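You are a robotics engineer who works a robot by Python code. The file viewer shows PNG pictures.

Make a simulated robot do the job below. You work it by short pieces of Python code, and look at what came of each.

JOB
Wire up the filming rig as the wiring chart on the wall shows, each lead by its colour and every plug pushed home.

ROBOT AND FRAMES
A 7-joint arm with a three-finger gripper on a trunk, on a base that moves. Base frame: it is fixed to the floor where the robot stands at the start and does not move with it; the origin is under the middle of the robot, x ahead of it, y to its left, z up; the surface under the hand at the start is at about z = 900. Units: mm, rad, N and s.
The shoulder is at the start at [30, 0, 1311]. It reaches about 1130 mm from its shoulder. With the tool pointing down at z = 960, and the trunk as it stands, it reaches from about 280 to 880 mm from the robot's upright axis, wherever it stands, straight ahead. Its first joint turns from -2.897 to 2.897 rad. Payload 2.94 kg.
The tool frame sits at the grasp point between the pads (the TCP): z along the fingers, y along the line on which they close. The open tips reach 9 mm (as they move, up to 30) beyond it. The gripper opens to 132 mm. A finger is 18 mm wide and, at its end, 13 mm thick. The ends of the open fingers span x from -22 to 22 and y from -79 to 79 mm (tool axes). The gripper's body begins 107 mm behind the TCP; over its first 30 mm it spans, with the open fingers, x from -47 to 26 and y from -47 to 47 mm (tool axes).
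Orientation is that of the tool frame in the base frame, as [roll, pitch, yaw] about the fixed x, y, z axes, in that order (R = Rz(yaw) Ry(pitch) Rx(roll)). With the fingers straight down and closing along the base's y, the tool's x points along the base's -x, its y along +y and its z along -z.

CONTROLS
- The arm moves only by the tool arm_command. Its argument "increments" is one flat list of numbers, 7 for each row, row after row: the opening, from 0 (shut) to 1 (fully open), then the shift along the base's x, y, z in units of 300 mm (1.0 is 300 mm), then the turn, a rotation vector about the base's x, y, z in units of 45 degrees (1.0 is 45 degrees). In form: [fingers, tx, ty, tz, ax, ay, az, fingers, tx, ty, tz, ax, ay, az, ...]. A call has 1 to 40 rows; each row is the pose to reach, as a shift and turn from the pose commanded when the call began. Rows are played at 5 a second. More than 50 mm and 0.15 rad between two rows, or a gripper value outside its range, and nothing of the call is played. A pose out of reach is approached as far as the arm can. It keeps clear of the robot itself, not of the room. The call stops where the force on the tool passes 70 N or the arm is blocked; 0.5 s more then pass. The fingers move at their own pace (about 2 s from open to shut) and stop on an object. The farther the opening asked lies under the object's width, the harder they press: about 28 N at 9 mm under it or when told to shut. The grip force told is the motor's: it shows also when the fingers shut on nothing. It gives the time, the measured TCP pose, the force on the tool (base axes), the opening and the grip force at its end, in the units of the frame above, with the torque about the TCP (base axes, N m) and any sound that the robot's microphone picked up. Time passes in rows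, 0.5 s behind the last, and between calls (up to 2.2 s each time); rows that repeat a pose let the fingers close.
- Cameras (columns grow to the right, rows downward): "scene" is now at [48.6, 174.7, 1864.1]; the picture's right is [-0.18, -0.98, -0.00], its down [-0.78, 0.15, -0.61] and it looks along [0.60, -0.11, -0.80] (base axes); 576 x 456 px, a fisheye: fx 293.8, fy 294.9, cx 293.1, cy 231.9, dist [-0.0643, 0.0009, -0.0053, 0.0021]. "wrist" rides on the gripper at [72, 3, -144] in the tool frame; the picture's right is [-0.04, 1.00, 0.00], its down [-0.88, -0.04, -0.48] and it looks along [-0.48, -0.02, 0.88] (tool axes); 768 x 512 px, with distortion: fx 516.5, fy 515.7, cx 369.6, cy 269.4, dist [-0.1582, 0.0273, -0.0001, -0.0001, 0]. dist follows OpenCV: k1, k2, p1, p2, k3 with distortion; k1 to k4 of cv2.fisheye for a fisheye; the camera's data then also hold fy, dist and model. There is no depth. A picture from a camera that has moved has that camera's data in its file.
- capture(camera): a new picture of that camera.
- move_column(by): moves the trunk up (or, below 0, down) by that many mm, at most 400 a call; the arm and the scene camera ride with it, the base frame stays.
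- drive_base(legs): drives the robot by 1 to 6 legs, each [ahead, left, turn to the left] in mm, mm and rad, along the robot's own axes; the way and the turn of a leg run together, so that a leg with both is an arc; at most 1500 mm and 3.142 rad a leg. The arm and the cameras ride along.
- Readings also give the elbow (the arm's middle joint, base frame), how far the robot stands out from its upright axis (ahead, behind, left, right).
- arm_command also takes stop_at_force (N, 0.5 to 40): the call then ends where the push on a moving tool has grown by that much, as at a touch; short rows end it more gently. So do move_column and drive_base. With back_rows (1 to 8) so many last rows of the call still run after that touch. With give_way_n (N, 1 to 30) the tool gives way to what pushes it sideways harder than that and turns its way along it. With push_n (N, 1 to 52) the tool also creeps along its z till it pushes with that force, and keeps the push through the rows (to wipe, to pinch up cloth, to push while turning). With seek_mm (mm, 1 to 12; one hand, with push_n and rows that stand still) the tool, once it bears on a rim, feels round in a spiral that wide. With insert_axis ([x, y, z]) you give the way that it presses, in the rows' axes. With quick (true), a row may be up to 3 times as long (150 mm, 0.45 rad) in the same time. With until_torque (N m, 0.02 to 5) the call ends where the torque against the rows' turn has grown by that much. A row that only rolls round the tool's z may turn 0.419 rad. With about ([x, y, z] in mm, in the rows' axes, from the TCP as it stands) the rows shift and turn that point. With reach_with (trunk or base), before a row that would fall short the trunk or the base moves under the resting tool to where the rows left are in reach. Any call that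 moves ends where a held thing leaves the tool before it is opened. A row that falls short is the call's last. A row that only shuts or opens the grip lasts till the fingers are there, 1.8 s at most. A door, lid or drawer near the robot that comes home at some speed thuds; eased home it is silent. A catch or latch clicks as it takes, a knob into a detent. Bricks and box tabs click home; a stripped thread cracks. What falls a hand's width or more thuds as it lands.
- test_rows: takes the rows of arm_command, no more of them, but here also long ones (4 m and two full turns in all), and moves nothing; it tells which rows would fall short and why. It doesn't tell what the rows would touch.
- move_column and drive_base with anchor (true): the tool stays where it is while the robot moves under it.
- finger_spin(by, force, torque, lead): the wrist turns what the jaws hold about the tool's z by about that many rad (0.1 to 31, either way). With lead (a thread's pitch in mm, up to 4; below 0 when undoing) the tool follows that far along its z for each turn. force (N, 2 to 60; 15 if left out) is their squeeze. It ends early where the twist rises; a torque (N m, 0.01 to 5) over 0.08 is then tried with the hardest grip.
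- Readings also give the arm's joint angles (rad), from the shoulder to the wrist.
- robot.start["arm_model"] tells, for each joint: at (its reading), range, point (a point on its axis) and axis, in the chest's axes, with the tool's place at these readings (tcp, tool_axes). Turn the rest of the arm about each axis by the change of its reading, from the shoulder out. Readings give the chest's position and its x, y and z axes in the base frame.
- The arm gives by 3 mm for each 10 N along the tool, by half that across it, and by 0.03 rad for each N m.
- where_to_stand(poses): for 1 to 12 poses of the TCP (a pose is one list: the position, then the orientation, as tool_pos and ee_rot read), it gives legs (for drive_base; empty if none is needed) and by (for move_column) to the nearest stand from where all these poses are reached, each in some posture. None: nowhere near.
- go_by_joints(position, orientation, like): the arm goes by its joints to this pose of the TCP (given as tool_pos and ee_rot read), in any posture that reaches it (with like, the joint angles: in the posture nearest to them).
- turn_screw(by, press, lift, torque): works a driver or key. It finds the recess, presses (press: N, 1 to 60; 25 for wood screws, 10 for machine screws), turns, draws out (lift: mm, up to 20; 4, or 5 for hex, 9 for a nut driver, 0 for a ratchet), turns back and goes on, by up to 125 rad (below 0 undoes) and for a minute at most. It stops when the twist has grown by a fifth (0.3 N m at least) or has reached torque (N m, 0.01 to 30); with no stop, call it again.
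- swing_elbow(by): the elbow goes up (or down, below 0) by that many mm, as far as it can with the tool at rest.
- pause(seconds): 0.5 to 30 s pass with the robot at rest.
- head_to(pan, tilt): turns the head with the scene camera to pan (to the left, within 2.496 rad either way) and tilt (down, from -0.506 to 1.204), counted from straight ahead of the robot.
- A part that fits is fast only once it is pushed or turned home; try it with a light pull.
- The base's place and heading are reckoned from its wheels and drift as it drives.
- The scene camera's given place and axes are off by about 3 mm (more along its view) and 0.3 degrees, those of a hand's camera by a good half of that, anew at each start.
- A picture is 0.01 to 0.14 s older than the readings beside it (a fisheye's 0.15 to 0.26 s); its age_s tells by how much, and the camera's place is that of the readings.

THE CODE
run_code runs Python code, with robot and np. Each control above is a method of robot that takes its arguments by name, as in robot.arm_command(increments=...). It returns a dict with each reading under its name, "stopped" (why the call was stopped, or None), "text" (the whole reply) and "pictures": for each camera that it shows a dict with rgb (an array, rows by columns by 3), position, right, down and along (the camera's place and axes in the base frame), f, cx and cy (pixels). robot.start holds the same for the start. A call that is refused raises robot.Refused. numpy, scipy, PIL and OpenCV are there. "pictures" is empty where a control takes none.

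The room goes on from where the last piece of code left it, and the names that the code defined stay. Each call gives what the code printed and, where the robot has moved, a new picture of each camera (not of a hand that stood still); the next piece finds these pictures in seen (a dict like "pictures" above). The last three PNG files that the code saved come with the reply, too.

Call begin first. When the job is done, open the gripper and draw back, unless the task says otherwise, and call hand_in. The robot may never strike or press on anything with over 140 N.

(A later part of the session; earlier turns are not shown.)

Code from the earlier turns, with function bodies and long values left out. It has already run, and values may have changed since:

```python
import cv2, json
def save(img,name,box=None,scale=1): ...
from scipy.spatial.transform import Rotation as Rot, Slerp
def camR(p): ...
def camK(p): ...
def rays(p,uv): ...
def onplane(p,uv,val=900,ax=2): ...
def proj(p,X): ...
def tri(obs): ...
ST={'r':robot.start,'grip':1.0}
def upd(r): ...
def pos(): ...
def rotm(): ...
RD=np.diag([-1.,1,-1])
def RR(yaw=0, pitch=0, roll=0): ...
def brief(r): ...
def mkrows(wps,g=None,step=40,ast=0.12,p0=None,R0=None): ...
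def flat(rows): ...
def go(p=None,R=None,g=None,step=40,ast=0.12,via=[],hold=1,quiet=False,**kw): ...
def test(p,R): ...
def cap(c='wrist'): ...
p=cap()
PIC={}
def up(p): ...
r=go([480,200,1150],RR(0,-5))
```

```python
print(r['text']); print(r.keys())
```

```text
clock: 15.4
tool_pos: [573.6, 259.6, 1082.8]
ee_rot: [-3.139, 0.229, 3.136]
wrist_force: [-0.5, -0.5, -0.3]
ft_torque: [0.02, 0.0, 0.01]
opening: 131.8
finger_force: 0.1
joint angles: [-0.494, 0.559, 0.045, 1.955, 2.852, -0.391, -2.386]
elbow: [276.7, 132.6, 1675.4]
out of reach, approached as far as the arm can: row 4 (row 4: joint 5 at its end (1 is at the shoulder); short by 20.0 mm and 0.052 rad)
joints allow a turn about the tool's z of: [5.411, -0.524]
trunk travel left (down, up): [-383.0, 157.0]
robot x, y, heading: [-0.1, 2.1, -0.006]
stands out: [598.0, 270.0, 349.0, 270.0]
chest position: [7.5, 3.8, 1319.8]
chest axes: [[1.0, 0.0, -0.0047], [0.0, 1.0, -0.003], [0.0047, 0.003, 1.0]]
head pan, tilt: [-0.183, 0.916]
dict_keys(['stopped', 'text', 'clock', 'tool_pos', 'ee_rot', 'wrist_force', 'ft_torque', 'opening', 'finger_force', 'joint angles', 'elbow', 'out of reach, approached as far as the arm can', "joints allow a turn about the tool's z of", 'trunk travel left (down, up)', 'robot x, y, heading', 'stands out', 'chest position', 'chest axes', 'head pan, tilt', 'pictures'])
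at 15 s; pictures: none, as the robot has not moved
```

```python
AM=robot.start['arm_model']
q0=np.array(AM['at']);PT=np.array(AM['point']);AX=np.array(AM['axis']);AX/=np.linalg.norm(AX,axis=1,keepdims=True);RNG=np.array(AM['range'])
def fk(q,chest=None,all=False):
    R=np.eye(3);t=np.zeros(3);pts=[]
    for i in range(7):
        pts.append(R@PT[i]+t)
        Ri=Rot.from_rotvec(AX[i]*(q[i]-q0[i])).as_matrix()
        t=R@(PT[i]-Ri@PT[i])+t;R=R@Ri
    p=R@np.array(AM['tcp'])+t;Rt=R@np.array(AM['tool_axes']).T
    rr=ST['r'] if chest is None else chest
    C=np.array(rr['chest axes']).T;c=np.array(rr['chest position'])
    if all: return C@p+c,C@Rt,np.array(pts)@C.T+c
    return C@p+c,C@Rt
print(fk(r['joint angles'],all=True),pos())
def brief(r):
    ex={k:v for k,v in r.items() if k not in ('stopped','text','clock','tool_pos','ee_rot','wrist_force','ft_torque','opening','finger_force','joint angles','elbow',"joints allow a turn about the tool's z of",'trunk travel left (down, up)','robot x, y, heading','stands out','chest position','chest axes','head pan, tilt','pictures')}
    print('t',r.get('clock'),'p',r['tool_pos'],'r',r['ee_rot'],'F',r['wrist_force'],'T',r['ft_torque'],'op',r['opening'],'ff',r['finger_force'],'q',np.round(r['joint angles'],2),('STOP '+str(r['stopped'])) if r['stopped'] else '',ex if ex else '')
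def U(x,y,sc=2): # from upright enlarged picture to raw pixel
    return np.array([767-((x+.5)/sc-.5),511-((y+.5)/sc-.5)])
def T(*obs): 
    X,e=tri([(PIC[k],U(*uv)) for k,uv in obs]); return X,np.round(e,2)
print('monV',T(('s3',(619,169)),('s4',(1229,163))))
print('FACE',T(('s3',(503,600)),('s4',(1109,570))))
print('VIEW',T(('s3',(832,585)),('s4',(1392,552))))
print('LIGHT',T(('s3',(995,576)),('s4',(1516,542)),('s2',(55,619))))
print('A',T(('s3',(1401,550)),('s2',(466,602))))
print('C',T(('s1',(50,605)),('s2',(775,585))))
print('DIM',T(('s1',(591,580)),('s2',(1332,548))))
print('LP',T(('s1',(751,571)),('s2',(1461,538))))
print('SOUND',T(('s4',(581,600)),('s5',(1150,551)),('o1',(905,383)),('s3',(14,617))))
print('MIC',T(('s4',(953,580)),('s5',(1458,528)),('o1',(1161,371))))
print('FV',T(('s4',(85,617)),('s5',(639,582)),('o1',(521,404))))
print('lens',T(('s5',(588,120)),('o1',(440,103))))
print('faceTL',T(('s5',(520,460)),('o1',(425,325))))
print('faceBL',T(('s5',(556,663)),('o1',(467,459))))
print('monBL',T(('s3',(513,280)),('s4',(1104,263))))
print('monTL',T(('s3',(478,13)),('s4',(1133,5))))
```

```text
(array([ 572.23,  261.22, 1086.27]), array([[-0.97,  0.  ,  0.23],
       [ 0.  ,  1.  , -0.  ],
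       [-0.23, -0.  , -0.97]]), array([[  33.47,    4.27, 1142.77],
       [  33.77,    4.98, 1320.77],
       [ 138.55,   61.95, 1509.95],
       [ 280.74,  138.96, 1669.84],
       [ 375.2 ,  189.54, 1582.06],
       [ 510.81,  261.87, 1347.15],
       [ 526.83,  261.69, 1279.  ]])) [ 573.6  259.6 1082.8]
monV (array([ 823.04,   20.6 , 1037.87]), array([0.28, 0.27]))
FACE (array([771.78,  58.34, 933.  ]), array([0.38, 0.37]))
VIEW (array([774.78, -33.81, 932.21]), array([0.19, 0.18]))
LIGHT (array([774.55, -79.17, 933.17]), array([1.34, 1.17, 0.92]))
A (array([ 778.35, -207.71,  932.64]), array([0.25, 0.26]))
C (array([ 778.14, -295.83,  935.08]), array([0.6 , 0.65]))
DIM (array([ 784.08, -463.87,  934.11]), array([0.74, 0.7 ]))
LP (array([ 785.53, -509.86,  933.98]), array([0.79, 0.73]))
SOUND (array([766.39, 209.7 , 932.73]), array([2.11, 0.7 , 1.68, 1.18]))
MIC (array([768.79, 105.04, 932.79]), array([2.48, 0.08, 1.69]))
FV (array([763.45, 360.06, 932.05]), array([2.35, 0.77, 1.26]))
lens (array([ 754.42,  357.44, 1063.76]), array([0.23, 0.17]))
faceTL (array([760.17, 386.49, 975.42]), array([0.96, 0.72]))
faceBL (array([761.13, 388.27, 903.52]), array([0.44, 0.33]))
monBL (array([ 823.97,   54.2 , 1007.2 ]), array([0.05, 0.05]))
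monTL (array([ 825.05,   53.76, 1080.42]), array([0.14, 0.14]))
at 15 s; pictures: none, as the robot has not moved
```

```python
def eul(R): return [float(x) for x in Rot.from_matrix(R).as_euler('xyz')]
def goj(p,R,like=None):
    kw={} if like is None else {'like':[float(x) for x in like]}
    r=upd(robot.go_by_joints(position=[float(x) for x in p],orientation=eul(R),**kw)); brief(r); return r
r=go([540,250,1200],RR(0,13))
r=goj([480,200,1230],RR(0,-10),like=[-0.4,0.0,0.35,1.8,0,1.0,0.4])
PIC['o2']=cap()
r=go([480,-100,1230],RR(0,-10))
PIC['o3']=cap()
r=go([480,-330,1230],RR(0,-10))
PIC['o4']=cap()
r=go([480,-580,1230],RR(0,-10))
PIC['o5']=cap()
def ortho(p,x0,x1,y0,y1,res=1.0,z=905):
    xs=np.arange(x1,x0,-res);ys=np.arange(y1,y0,-res)
    X,Y=np.meshgrid(xs,ys,indexing='ij');P=np.stack([X,Y,np.full_like(X,z)],-1).reshape(-1,3).astype(float)
    uv=fproj(p,P).reshape(len(xs),len(ys),2).astype(np.float32)
    return cv2.remap(p['rgb'],uv[...,0],uv[...,1],cv2.INTER_CUBIC)
def fproj(p,P):
    c=(np.asarray(P,float).reshape(-1,3)-np.array(p['position'],float))@camR(p)
    zc=np.maximum(c[:,2],1e-3);x=c[:,0]/zc;y=c[:,1]/zc;r2=x*x+y*y;d=p['dist']
    if p['model']=='fisheye':
        rr=np.sqrt(r2)+1e-12;th=np.arctan(rr);k=th*(1+d[0]*th**2+d[1]*th**4+d[2]*th**6+d[3]*th**8)/rr;xd=x*k;yd=y*k
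    else:
        k=1+d[0]*r2+d[1]*r2*r2;xd=x*k+2*d[2]*x*y+d[3]*(r2+2*x*x);yd=y*k+d[2]*(r2+2*y*y)+2*d[3]*x*y
    return np.c_[p['f']*xd+p['cx'],p['fy']*yd+p['cy']]
def grid(img,x0,x1,y0,y1,res,st=100):
    img=img.copy()
    for x in range(int(np.ceil(x0/st)*st),int(x1),st):
        v=int((x1-x)/res);cv2.line(img,(0,v),(12,v),(255,255,0),1);cv2.putText(img,str(x),(14,v+4),0,0.45,(255,255,0),1)
        for y in range(int(np.ceil(y0/st)*st),int(y1),st):
            u=int((y1-y)/res);cv2.drawMarker(img,(u,v),(255,255,0),cv2.MARKER_CROSS,6,1)
    for y in range(int(np.ceil(y0/st)*st),int(y1),st):
        u=int((y1-y)/res);cv2.putText(img,str(y),(u-15,14),0,0.45,(255,255,0),1)
    return img
res=0.8
parts=[ortho(PIC[k],320,840,a,b,res) for k,a,b in [('o2',50,450),('o3',-214,50),('o4',-454,-214),('o5',-830,-454)]]
save(grid(np.concatenate(parts,1),320,840,-830,450,res),'a.png')
```

```text
t 16.8 p [565.3, 258.0, 1104.1] r [-3.139, 0.229, 3.136] F [-0.3, 0.3, 0.0] T [-0.02, -0.02, -0.02] op 131.8 ff 0.0 q [-0.5   0.52  0.04  1.98  2.87 -0.42 -2.4 ]  {'out of reach, approached as far as the arm can': 'row 1 (row 1: joint 5 at its end (1 is at the shoulder); short by 11.0 mm and 0.0 rad)'}
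t 22.0 p [480.8, 199.1, 1230.2] r [3.138, -0.176, -3.138] F [-0.4, 0.0, 0.3] T [0.04, -0.04, 0.02] op 131.8 ff 0.1 q [-0.38  0.29  0.04  1.89  0.08  1.07  0.34]  
t 24.3 p [479.7, -98.8, 1231.6] r [-3.136, -0.172, 3.141] F [0.3, 0.4, 0.2] T [-0.02, 0.01, 0.0] op 131.8 ff 0.0 q [ 0.2   0.21  0.09  1.95 -0.04  1.06 -0.17]  
t 26.9 p [479.4, -328.6, 1227.5] r [3.141, -0.176, -3.14] F [-0.1, 1.9, 0.8] T [0.0, -0.03, -0.01] op 131.8 ff 0.0 q [ 0.59  0.39  0.08  1.69 -0.1   1.12 -0.53]  
t 29.1 p [479.8, -582.9, 1230.7] r [3.139, -0.176, -3.14] F [-0.5, 1.0, -0.4] T [0.01, 0.01, -0.01] op 131.8 ff 0.1 q [ 0.87  0.83 -0.03  1.09 -0.13  1.37 -0.83]
at 29 s; pictures: scene, wrist, a.png
```

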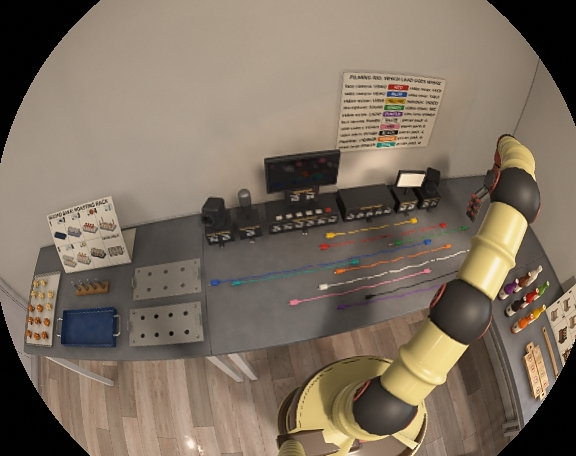

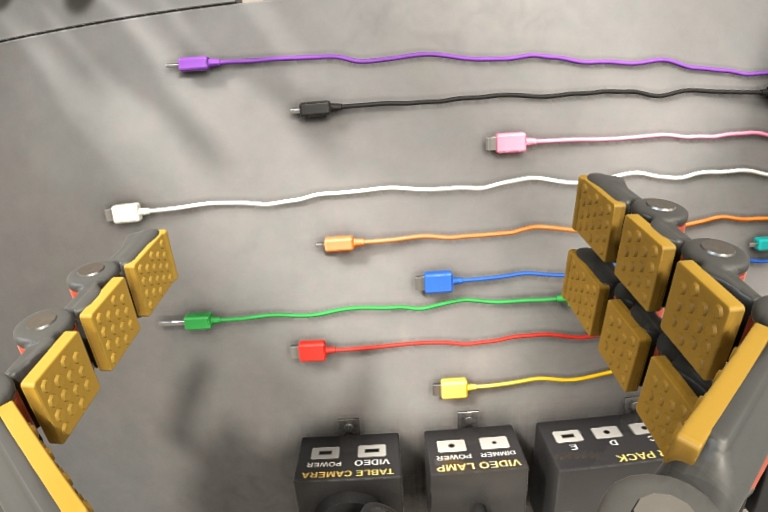

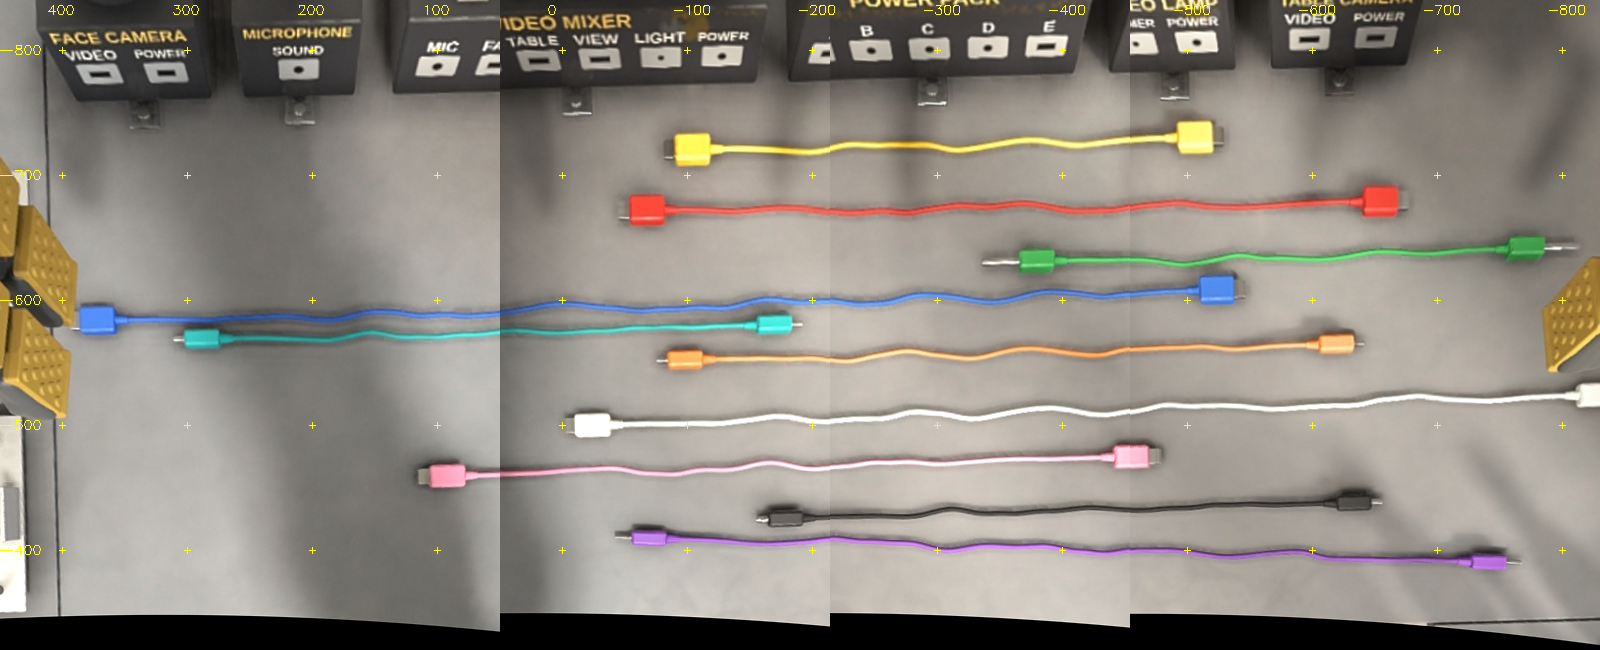

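```python
r=go([450,-50,1250],RR(0,0))
def grip(g,n=2,**kw):
    ST['grip']=g
    r=upd(robot.arm_command(increments=flat([[g,0,0,0,0,0,0]]*n),**kw)); return r
ims=[]
for mm in (40,22,14,0):
    r=grip(mm/132); brief(r)
    PIC['g%d'%mm]=cap(); ims.append(up(PIC['g%d'%mm])[0:420,200:600])
save(np.concatenate([np.concatenate(ims[:2],1),np.concatenate(ims[2:],1)],0),'a.png',None,1.8)
r=grip(22/132)
r=go([450,100,1350],RR(90,10))
r=upd(robot.head_to(pan=-0.1,tilt=0.85))
PIC['h1']=cap('scene'); save(PIC['h1']['rgb'],'b.png',(190,100,420,330),4)
```

```text
t 33.3 p [449.9, -49.9, 1249.3] r [3.14, -0.001, 3.136] F [-0.5, -0.4, 0.8] T [0.0, 0.0, -0.03] op 131.8 ff 0.0 q [ 0.12 -0.04  0.22  2.07  0.    0.89 -0.12]  
t 35.3 p [450.4, -49.8, 1249.5] r [-3.136, 0.002, 3.136] F [0.0, -0.5, 0.3] T [0.0, 0.0, 0.02] op 39.8 ff 0.1 q [ 0.12 -0.04  0.22  2.07 -0.    0.89 -0.11]  {'mean force': [0.02, -0.03, 0.11]}
t 36.3 p [449.8, -49.3, 1246.4] r [3.141, 0.003, 3.136] F [-0.1, -0.8, -0.3] T [0.01, 0.01, -0.05] op 21.9 ff 0.0 q [ 0.12 -0.04  0.22  2.07  0.    0.89 -0.12]  {'mean force': [-0.02, 0.0, 0.13]}
t 37.3 p [450.6, -49.6, 1249.5] r [3.141, 0.003, 3.136] F [0.3, 0.1, 0.3] T [0.0, -0.03, 0.04] op 13.8 ff 0.0 q [ 0.12 -0.04  0.22  2.07  0.    0.89 -0.11]  {'mean force': [-0.03, -0.19, 0.3]}
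t 38.5 p [449.8, -48.5, 1249.6] r [3.141, 0.001, 3.136] F [0.3, 0.2, -0.6] T [0.04, -0.06, -0.01] op 0.0 ff 23.4 q [ 0.12 -0.04  0.22  2.07 -0.    0.89 -0.11]  {'mean force': [-0.16, 0.05, 0.16]}
t 43.2 p [451.4, 98.7, 1352.0] r [3.133, 0.171, -1.573] F [0.2, 0.6, 0.2] T [-0.01, -0.03, 0.04] op 22.1 ff 0.0 q [-0.12 -0.1   0.15  1.96  0.19  1.13 -1.53]
at 44 s; pictures: scene, wrist, a.png, b.png
```

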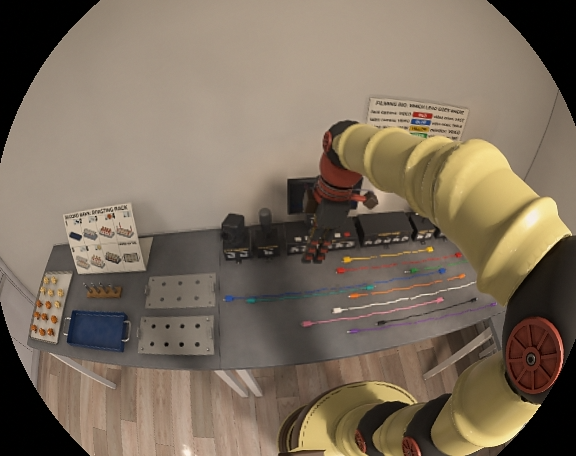

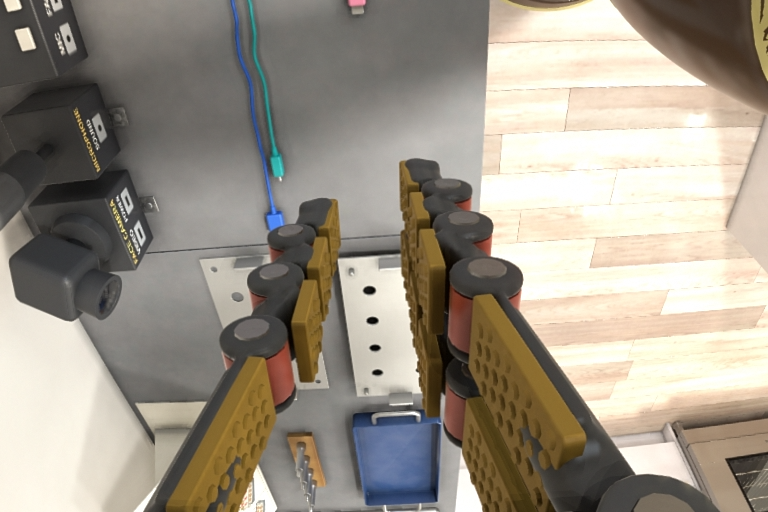

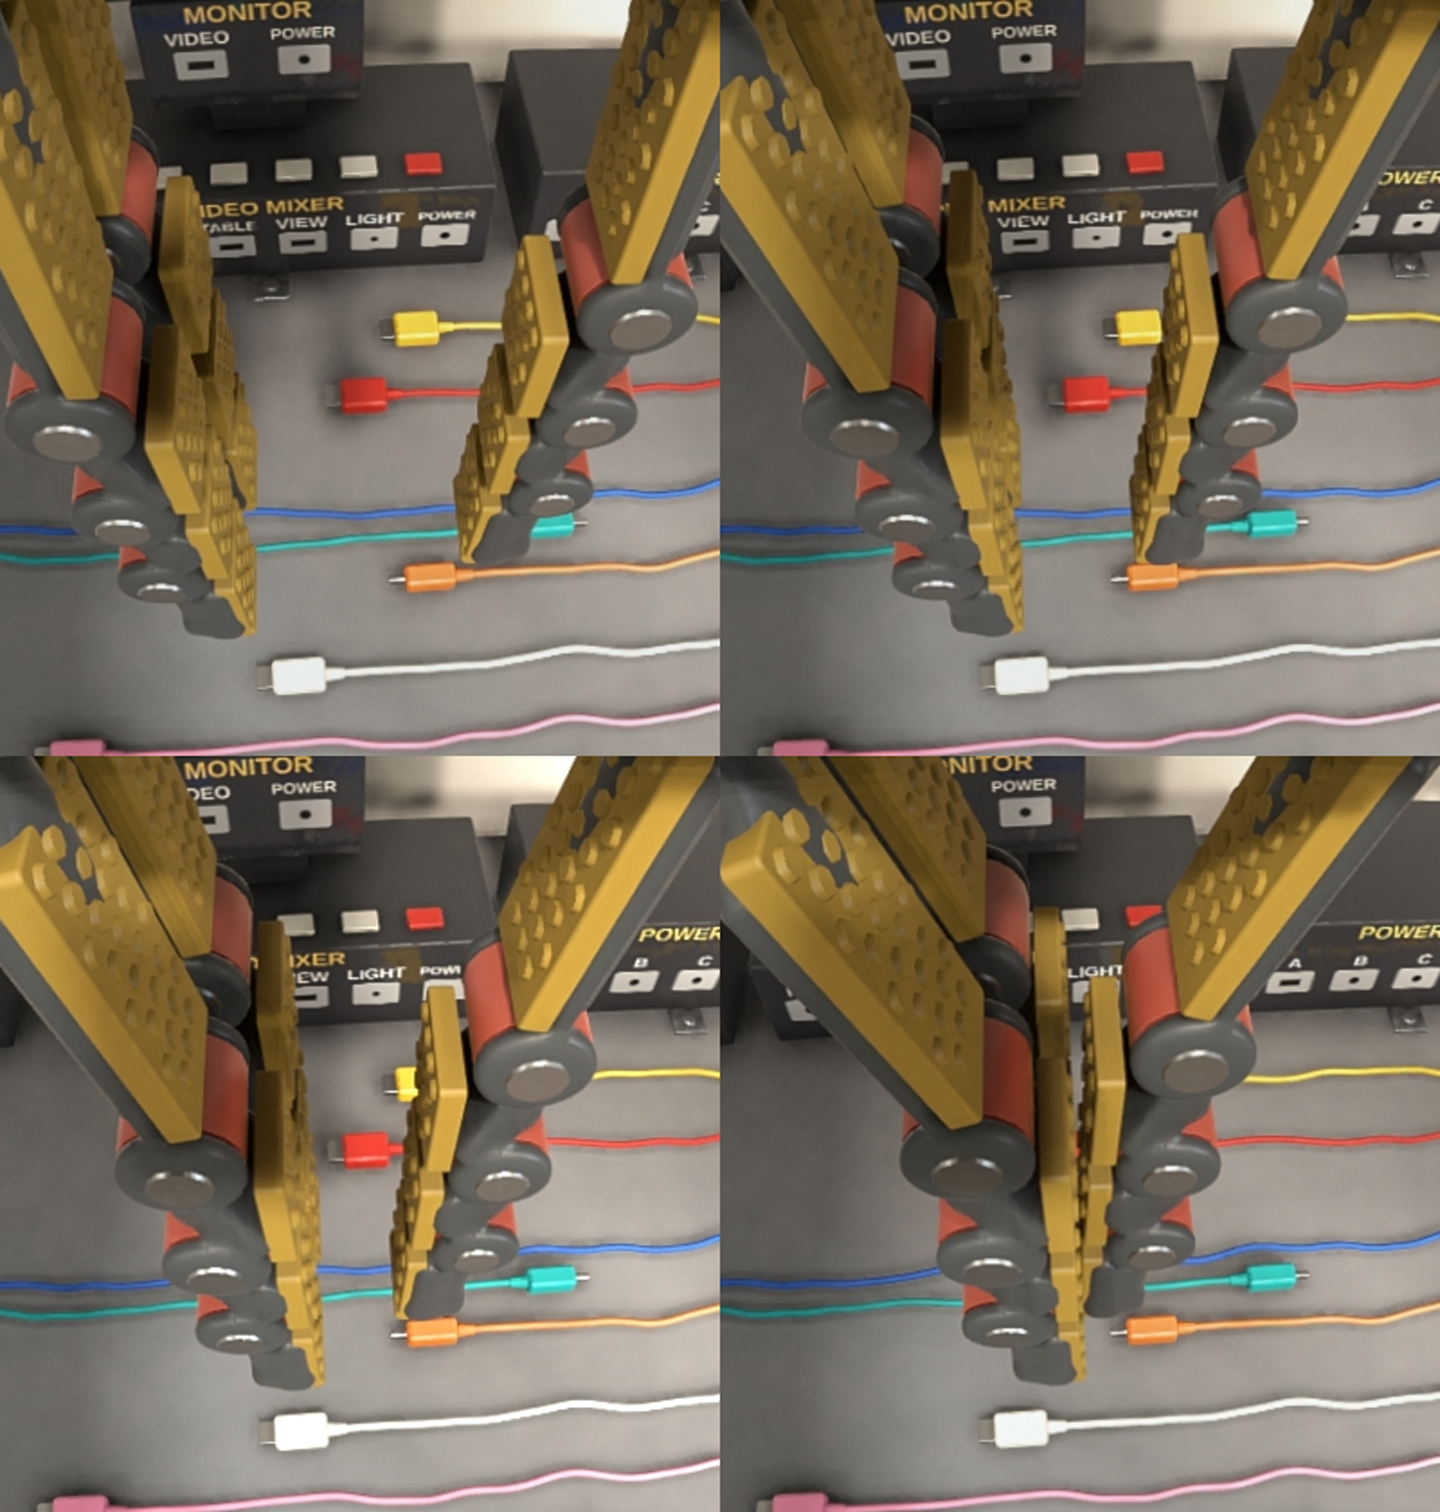

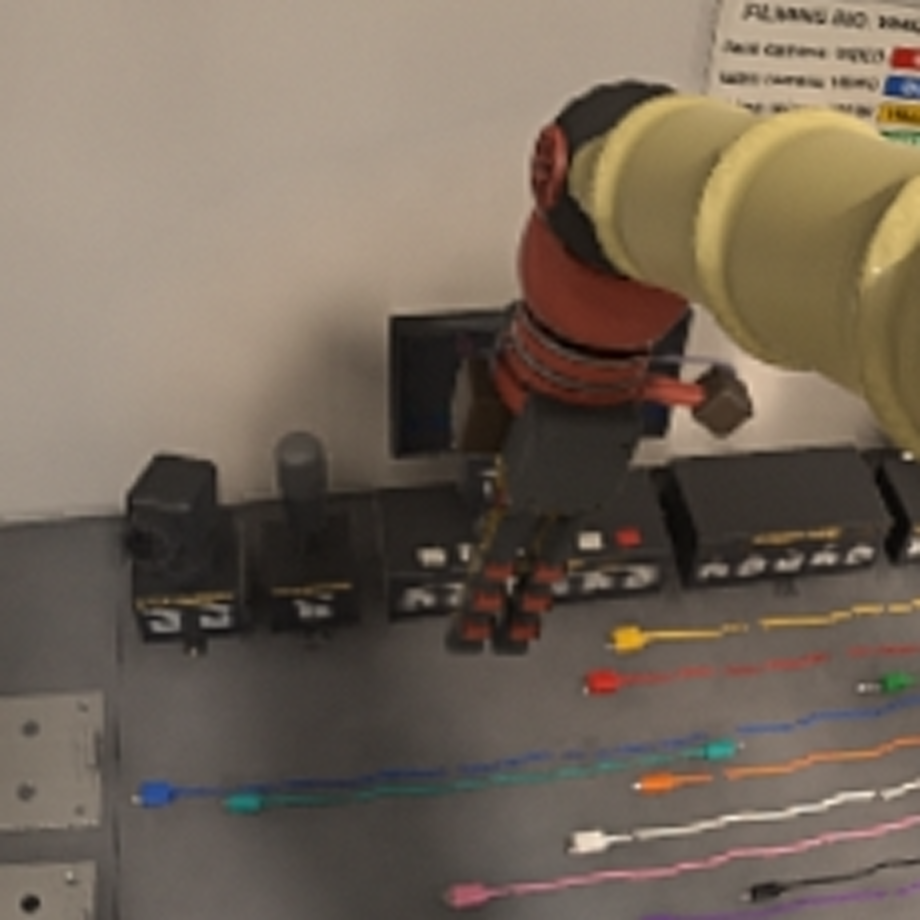

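```python
w=robot.start['pictures']['wrist']
def camtool(p,r):
    Rt=Rot.from_euler('xyz',r['ee_rot']).as_matrix()
    return Rt.T@(np.array(p['position'])-np.array(r['tool_pos'])),Rt.T@camR(p)
c0,Rc0=camtool(w,robot.start)
rc=robot.capture(camera='wrist'); print(rc.keys()); 
c1,Rc1=camtool(rc['pictures']['wrist'],ST['r'])
np.set_printoptions(precision=4)
print(c0,c1);print(Rc0);print(Rc1)
np.set_printoptions(precision=2)
CT=(c0+c1)/2; RCT=Rot.from_matrix([Rc0,Rc1]).mean().as_matrix()
def incam(p,c,R):
    q=dict(p);q['position']=c;q['right'],q['down'],q['along']=R.T;return q
def toolcam(p): return incam(p,CT,RCT)
tc=toolcam(w)
def U1(x,y): return np.array([767-x,511-y])
print('rear tip',onplane(tc,U1(366.7,350),22,0),'single',onplane(tc,U1(434.4,312.2),9,0))
print('open rear',onplane(tc,(578,176),22,0),'open single',onplane(tc,(164,230),9,0))
# background shift between the four pictures
g=[cv2.cvtColor(PIC[k]['rgb'],cv2.COLOR_RGB2GRAY).astype(np.float32) for k in('g40','g22','g14','g0')]
for i in range(1,4):
    print(cv2.phaseCorrelate(g[0][20:140,100:700].copy(),g[i][20:140,100:700].copy()),PIC[('g40','g22','g14','g0')[i]]['position']-PIC['g40']['position'])
save(up(PIC['g22']),'a.png',(290,130,510,380),5)
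```

```text
dict_keys(['stopped', 'text', 'taken', 'pictures'])
[  73.445     2.228  -143.5304] [  72.8922    2.5284 -144.3937]
[[-0.0435 -0.8787 -0.4753]
 [ 0.9991 -0.0394 -0.0184]
 [-0.0026 -0.4757  0.8796]]
[[-0.0448 -0.877  -0.4784]
 [ 0.999  -0.0384 -0.0231]
 [ 0.0019 -0.4789  0.8779]]
rear tip [[22.   10.63 26.83]] single [[  9.   -13.48  27.68]]
open rear [[22.   64.66  5.65]] open single [[  9.   -67.76   6.83]]
((-1.2576866670233358, 0.14809788779260202), 1.001376482327779) [ 1.1 -0.2 -0.1]
((-1.2185555777352306, 0.21597183350477422), 0.9184068529340956) [ 0.9 -1.3 -0.4]
((-1.1257128616105092, 1.73308123043509), 0.9435551404423184) [ 1.  -0.3 -1.2]
at 44 s; pictures: a.png
```

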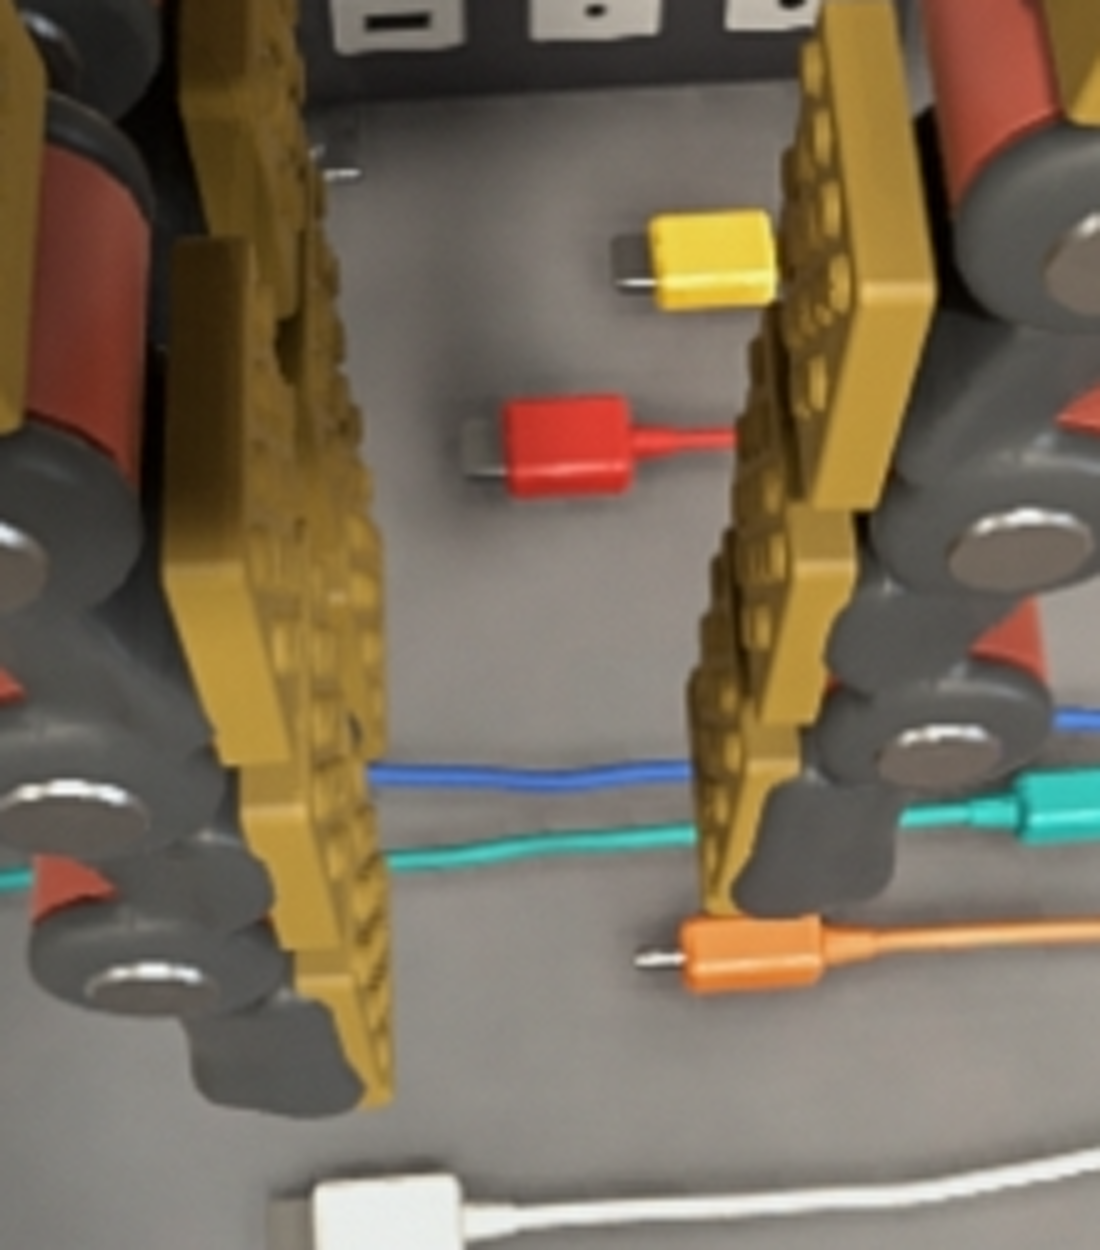

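```python
Rside=Rot.from_euler('y',-35,degrees=True).as_matrix()@RR(90,0)
test([520,130,1520],Rside)
r=go([520,130,1520],Rside)
r=upd(robot.head_to(pan=-0.1,tilt=0.6))
p=cap('scene');PIC['h2']=p
# rectify onto the tool's y=0 plane
Rt=rotm();pt=pos()
xs=np.arange(-130,130,0.3);zs=np.arange(-300,60,0.3)
Z,X=np.meshgrid(zs,xs,indexing='ij');P=np.stack([X,0*X,Z],-1).reshape(-1,3)@Rt.T+pt
uv=fproj(p,P).reshape(len(zs),len(xs),2).astype(np.float32)
im=cv2.remap(p['rgb'],uv[...,0],uv[...,1],cv2.INTER_CUBIC)
im=np.clip(255*(im/255.)**0.6,0,255).astype(np.uint8)
for z in range(-300,60,20):
    for x in range(-120,130,20):
        cv2.drawMarker(im,(int((x+130)/.3),int((z+300)/.3)),(0,255,255),cv2.MARKER_CROSS,5,1)
    cv2.putText(im,str(z),(0,int((z+300)/.3)+4),0,0.45,(0,255,255),1)
for x in range(-120,130,20): cv2.putText(im,str(x),(int((x+130)/.3)-12,14),0,0.45,(0,255,255),1)
save(im,'a.png')
print((np.array(p['position'])-pt)@Rt)
```

```text
every row is in reach
t 46.6 p [520.2, 128.3, 1521.1] r [-2.526, 0.007, -1.568] F [-0.4, 0.5, 0.2] T [0.0, -0.01, 0.01] op 22.1 ff 0.1 q [-0.36 -0.26  0.07  1.89 -0.26  0.87 -1.1 ]  
[ -59.55  162.22 -563.87]
at 48 s; pictures: scene, wrist, a.png
```

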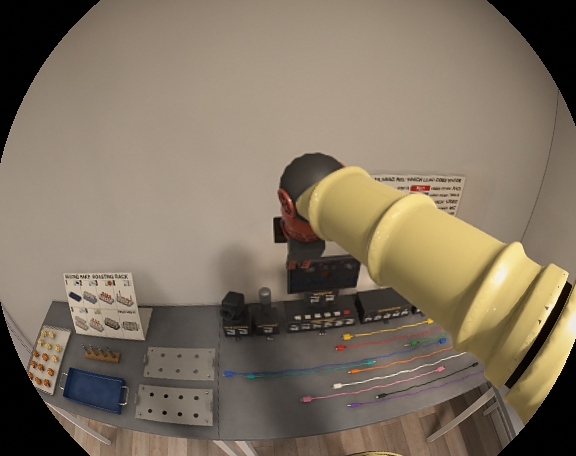

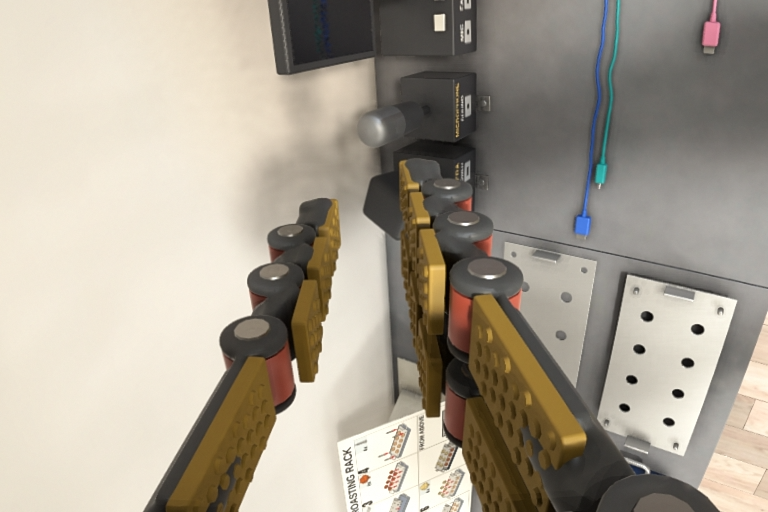

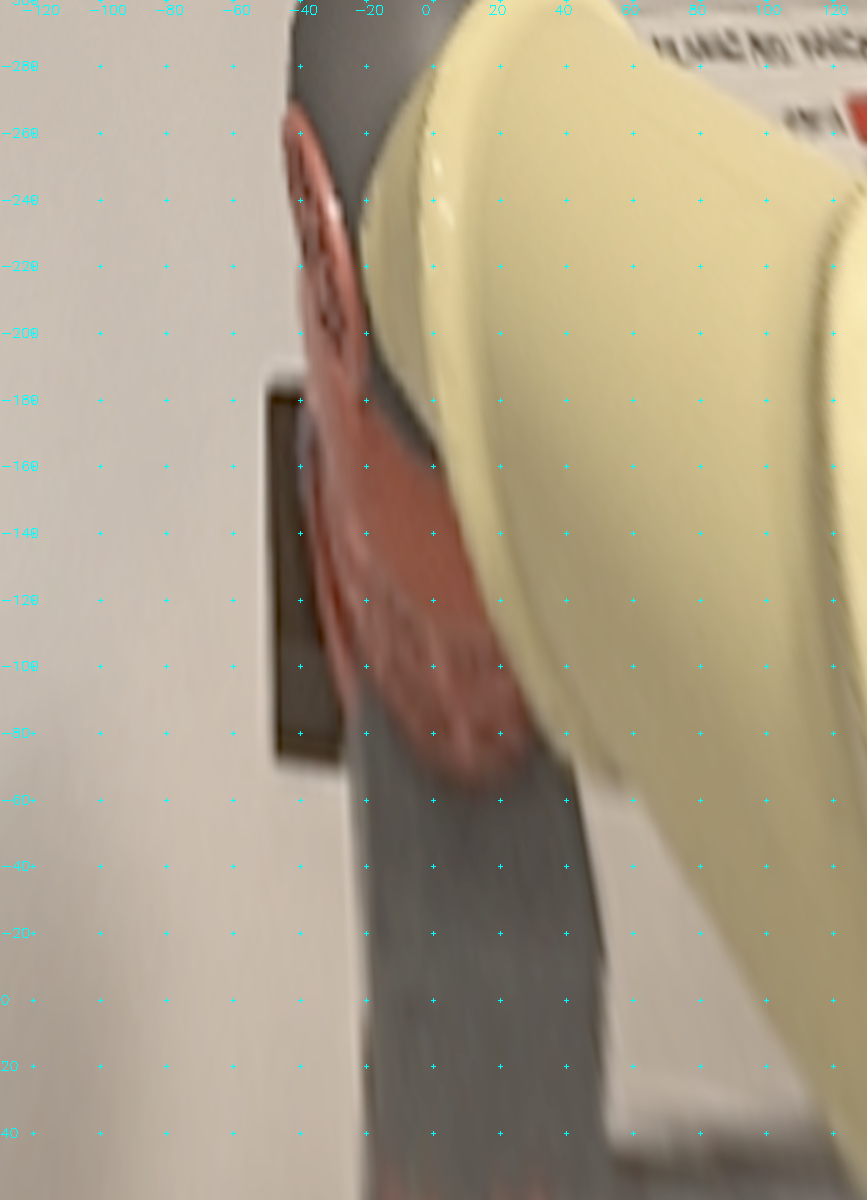

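```python
Rside=Rot.from_euler('y',10,degrees=True).as_matrix()@RR(90,0)
test([420,150,1490],Rside)
r=go([420,150,1490],Rside)
p=cap('scene');PIC['h2']=p
Rt=rotm();pt=pos()
Z,X=np.meshgrid(zs,xs,indexing='ij');P=np.stack([X,0*X,Z],-1).reshape(-1,3)@Rt.T+pt
uv=fproj(p,P).reshape(len(zs),len(xs),2).astype(np.float32)
im=cv2.remap(p['rgb'],uv[...,0],uv[...,1],cv2.INTER_CUBIC)
im=np.clip(255*(im/255.)**0.6,0,255).astype(np.uint8)
for z in range(-300,60,20):
    for x in range(-120,130,20):
        cv2.drawMarker(im,(int((x+130)/.3),int((z+300)/.3)),(0,255,255),cv2.MARKER_CROSS,5,1)
    cv2.putText(im,str(z),(0,int((z+300)/.3)+4),0,0.45,(0,255,255),1)
for x in range(-120,130,20): cv2.putText(im,str(x),(int((x+130)/.3)-12,14),0,0.45,(0,255,255),1)
save(im,'a.png')
print((np.array(p['position'])-pt)@Rt)
```

```text
every row is in reach
t 49.9 p [419.5, 152.2, 1488.8] r [2.97, -0.003, -1.567] F [0.1, -0.4, -0.8] T [0.01, 0.0, 0.0] op 22.1 ff 0.2 q [-0.33 -0.02  0.03  1.66  0.05  1.63 -1.24]  
[ -32.45  419.14 -332.72]
at 50 s; pictures: scene, wrist, a.png
```

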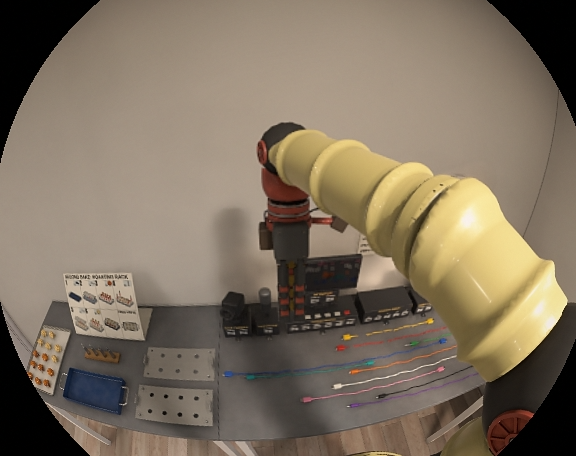

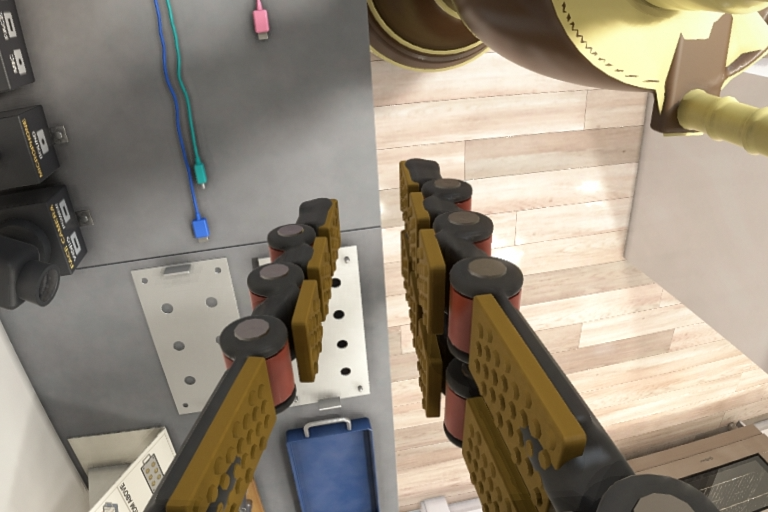

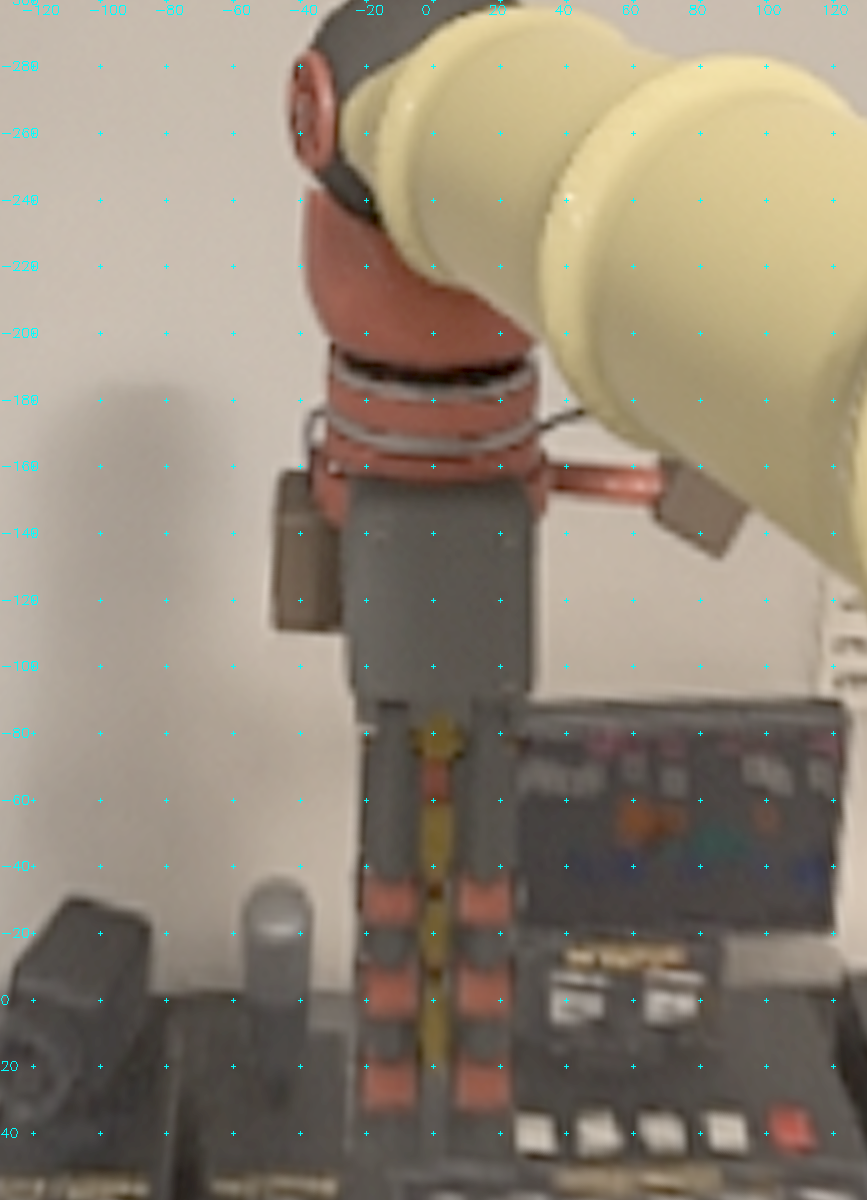

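```python
CMD={'p':pos(),'R':rotm()}
LOG=[]
OOR='out of reach, approached as far as the arm can'
def sync(): CMD['p']=pos();CMD['R']=rotm()
def send(rows,quiet=False,**kw):
    assert len(rows)<=40,len(rows)
    r=upd(robot.arm_command(increments=flat(rows),**kw))
    L=rows[-1]
    if r['stopped'] or OOR in r or 'push_n' in kw or 'give_way_n' in kw: sync(); quiet=False
    else:
        CMD['p']=CMD['p']+np.array(L[1:4])*300;CMD['R']=Rot.from_rotvec(np.array(L[4:7])*np.pi/4).as_matrix()@CMD['R']
    if not quiet: brief(r)
    return r
def go(p=None,R=None,g=None,step=40,ast=0.12,via=[],hold=1,quiet=False,**kw):
    if g is not None: ST['grip']=g/132
    rows=mkrows(list(via)+[(p,R)],None,step,ast,CMD['p'],CMD['R'])
    rows+=[rows[-1]]*hold
    return send(rows,quiet,**kw)
def rel(d,**kw): return go(CMD['p']+np.array(d,float),None,**kw)
def grip(mm,n=2,quiet=False):
    ST['grip']=mm/132
    return send([[mm/132,0,0,0,0,0,0]]*n,quiet)
def goj(p,R,like=None):
    kw={} if like is None else {'like':[float(x) for x in like]}
    r=upd(robot.go_by_joints(position=[float(x) for x in p],orientation=eul(R),**kw)); brief(r)
    CMD['p']=np.array(p,float);CMD['R']=R.copy()
    if r['stopped']: sync()
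    return r
def test(p,R):
    r=robot.test_rows(increments=flat(mkrows([(p,R)],None,120,0.4,CMD['p'],CMD['R'])))
    print(r['text']); return r
def cap(c='wrist'):
    p=robot.capture(camera=c)['pictures'][c]
    p['cmd']=(CMD['p'].copy(),CMD['R'].copy());p['meas']=(pos(),rotm());p['op']=ST['r']['opening']
    if c=='wrist': LOG.append(p)
    return p
r=goj([560,50,1250],RR(0,0),like=[0,0.1,0.2,1.9,0,1,0])
r=upd(robot.move_column(by=-120)); brief(r); print(r['trunk travel left (down, up)'])
CMD['p']=CMD['p']+[0,0,-120]
r=upd(robot.head_to(pan=-0.15,tilt=0.85))
r=go([700,90,1130],RR(0,25),g=132)
PIC['m1']=cap();save(up(PIC['m1']),'a.png',None,2)
r=go([720,-80,1130],RR(0,25))
PIC['m2']=cap();save(up(PIC['m2']),'b.png',None,2)
r=go([680,280,1110],RR(20,20))
PIC['m3']=cap();save(up(PIC['m3']),'c.png',None,2)
```

```text
t 52.2 p [558.7, 48.9, 1251.5] r [-3.141, 0.002, -3.139] F [-1.2, 0.6, 0.4] T [0.01, 0.01, 0.02] op 22.1 ff 0.1 q [-0.09  0.15  0.26  1.76 -0.    0.97  0.09]  
t 55.0 p [560.7, 49.2, 1130.0] r [-3.141, 0.002, -3.139] F [-0.1, 0.6, 0.4] T [0.0, -0.02, 0.02] op 22.1 ff 0.0 q [-0.09  0.15  0.26  1.76 -0.    0.96  0.09]  
[-253.0, 287.0]
t 57.9 p [699.2, 91.3, 1128.0] r [-3.139, 0.43, 3.141] F [-0.7, 0.1, 1.4] T [0.0, -0.01, 0.01] op 131.7 ff 0.5 q [-0.16  0.22  0.31  1.66 -0.14  0.52  0.27]  
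t 60.2 p [721.2, -81.5, 1129.0] r [3.141, 0.437, 3.139] F [0.2, -0.2, -0.2] T [-0.03, 0.03, 0.0] op 131.7 ff 0.0 q [ 0.14  0.26  0.31  1.6   0.12  0.53 -0.23]  
t 62.9 p [678.8, 281.7, 1106.0] r [3.14, 0.349, -2.79] F [0.0, -0.7, 0.2] T [0.03, -0.01, 0.02] op 131.7 ff 0.0 q [-0.42  0.34  0.3   1.51 -0.04  0.63  0.09]
at 63 s; pictures: scene, wrist, a.png, b.png, c.png
```

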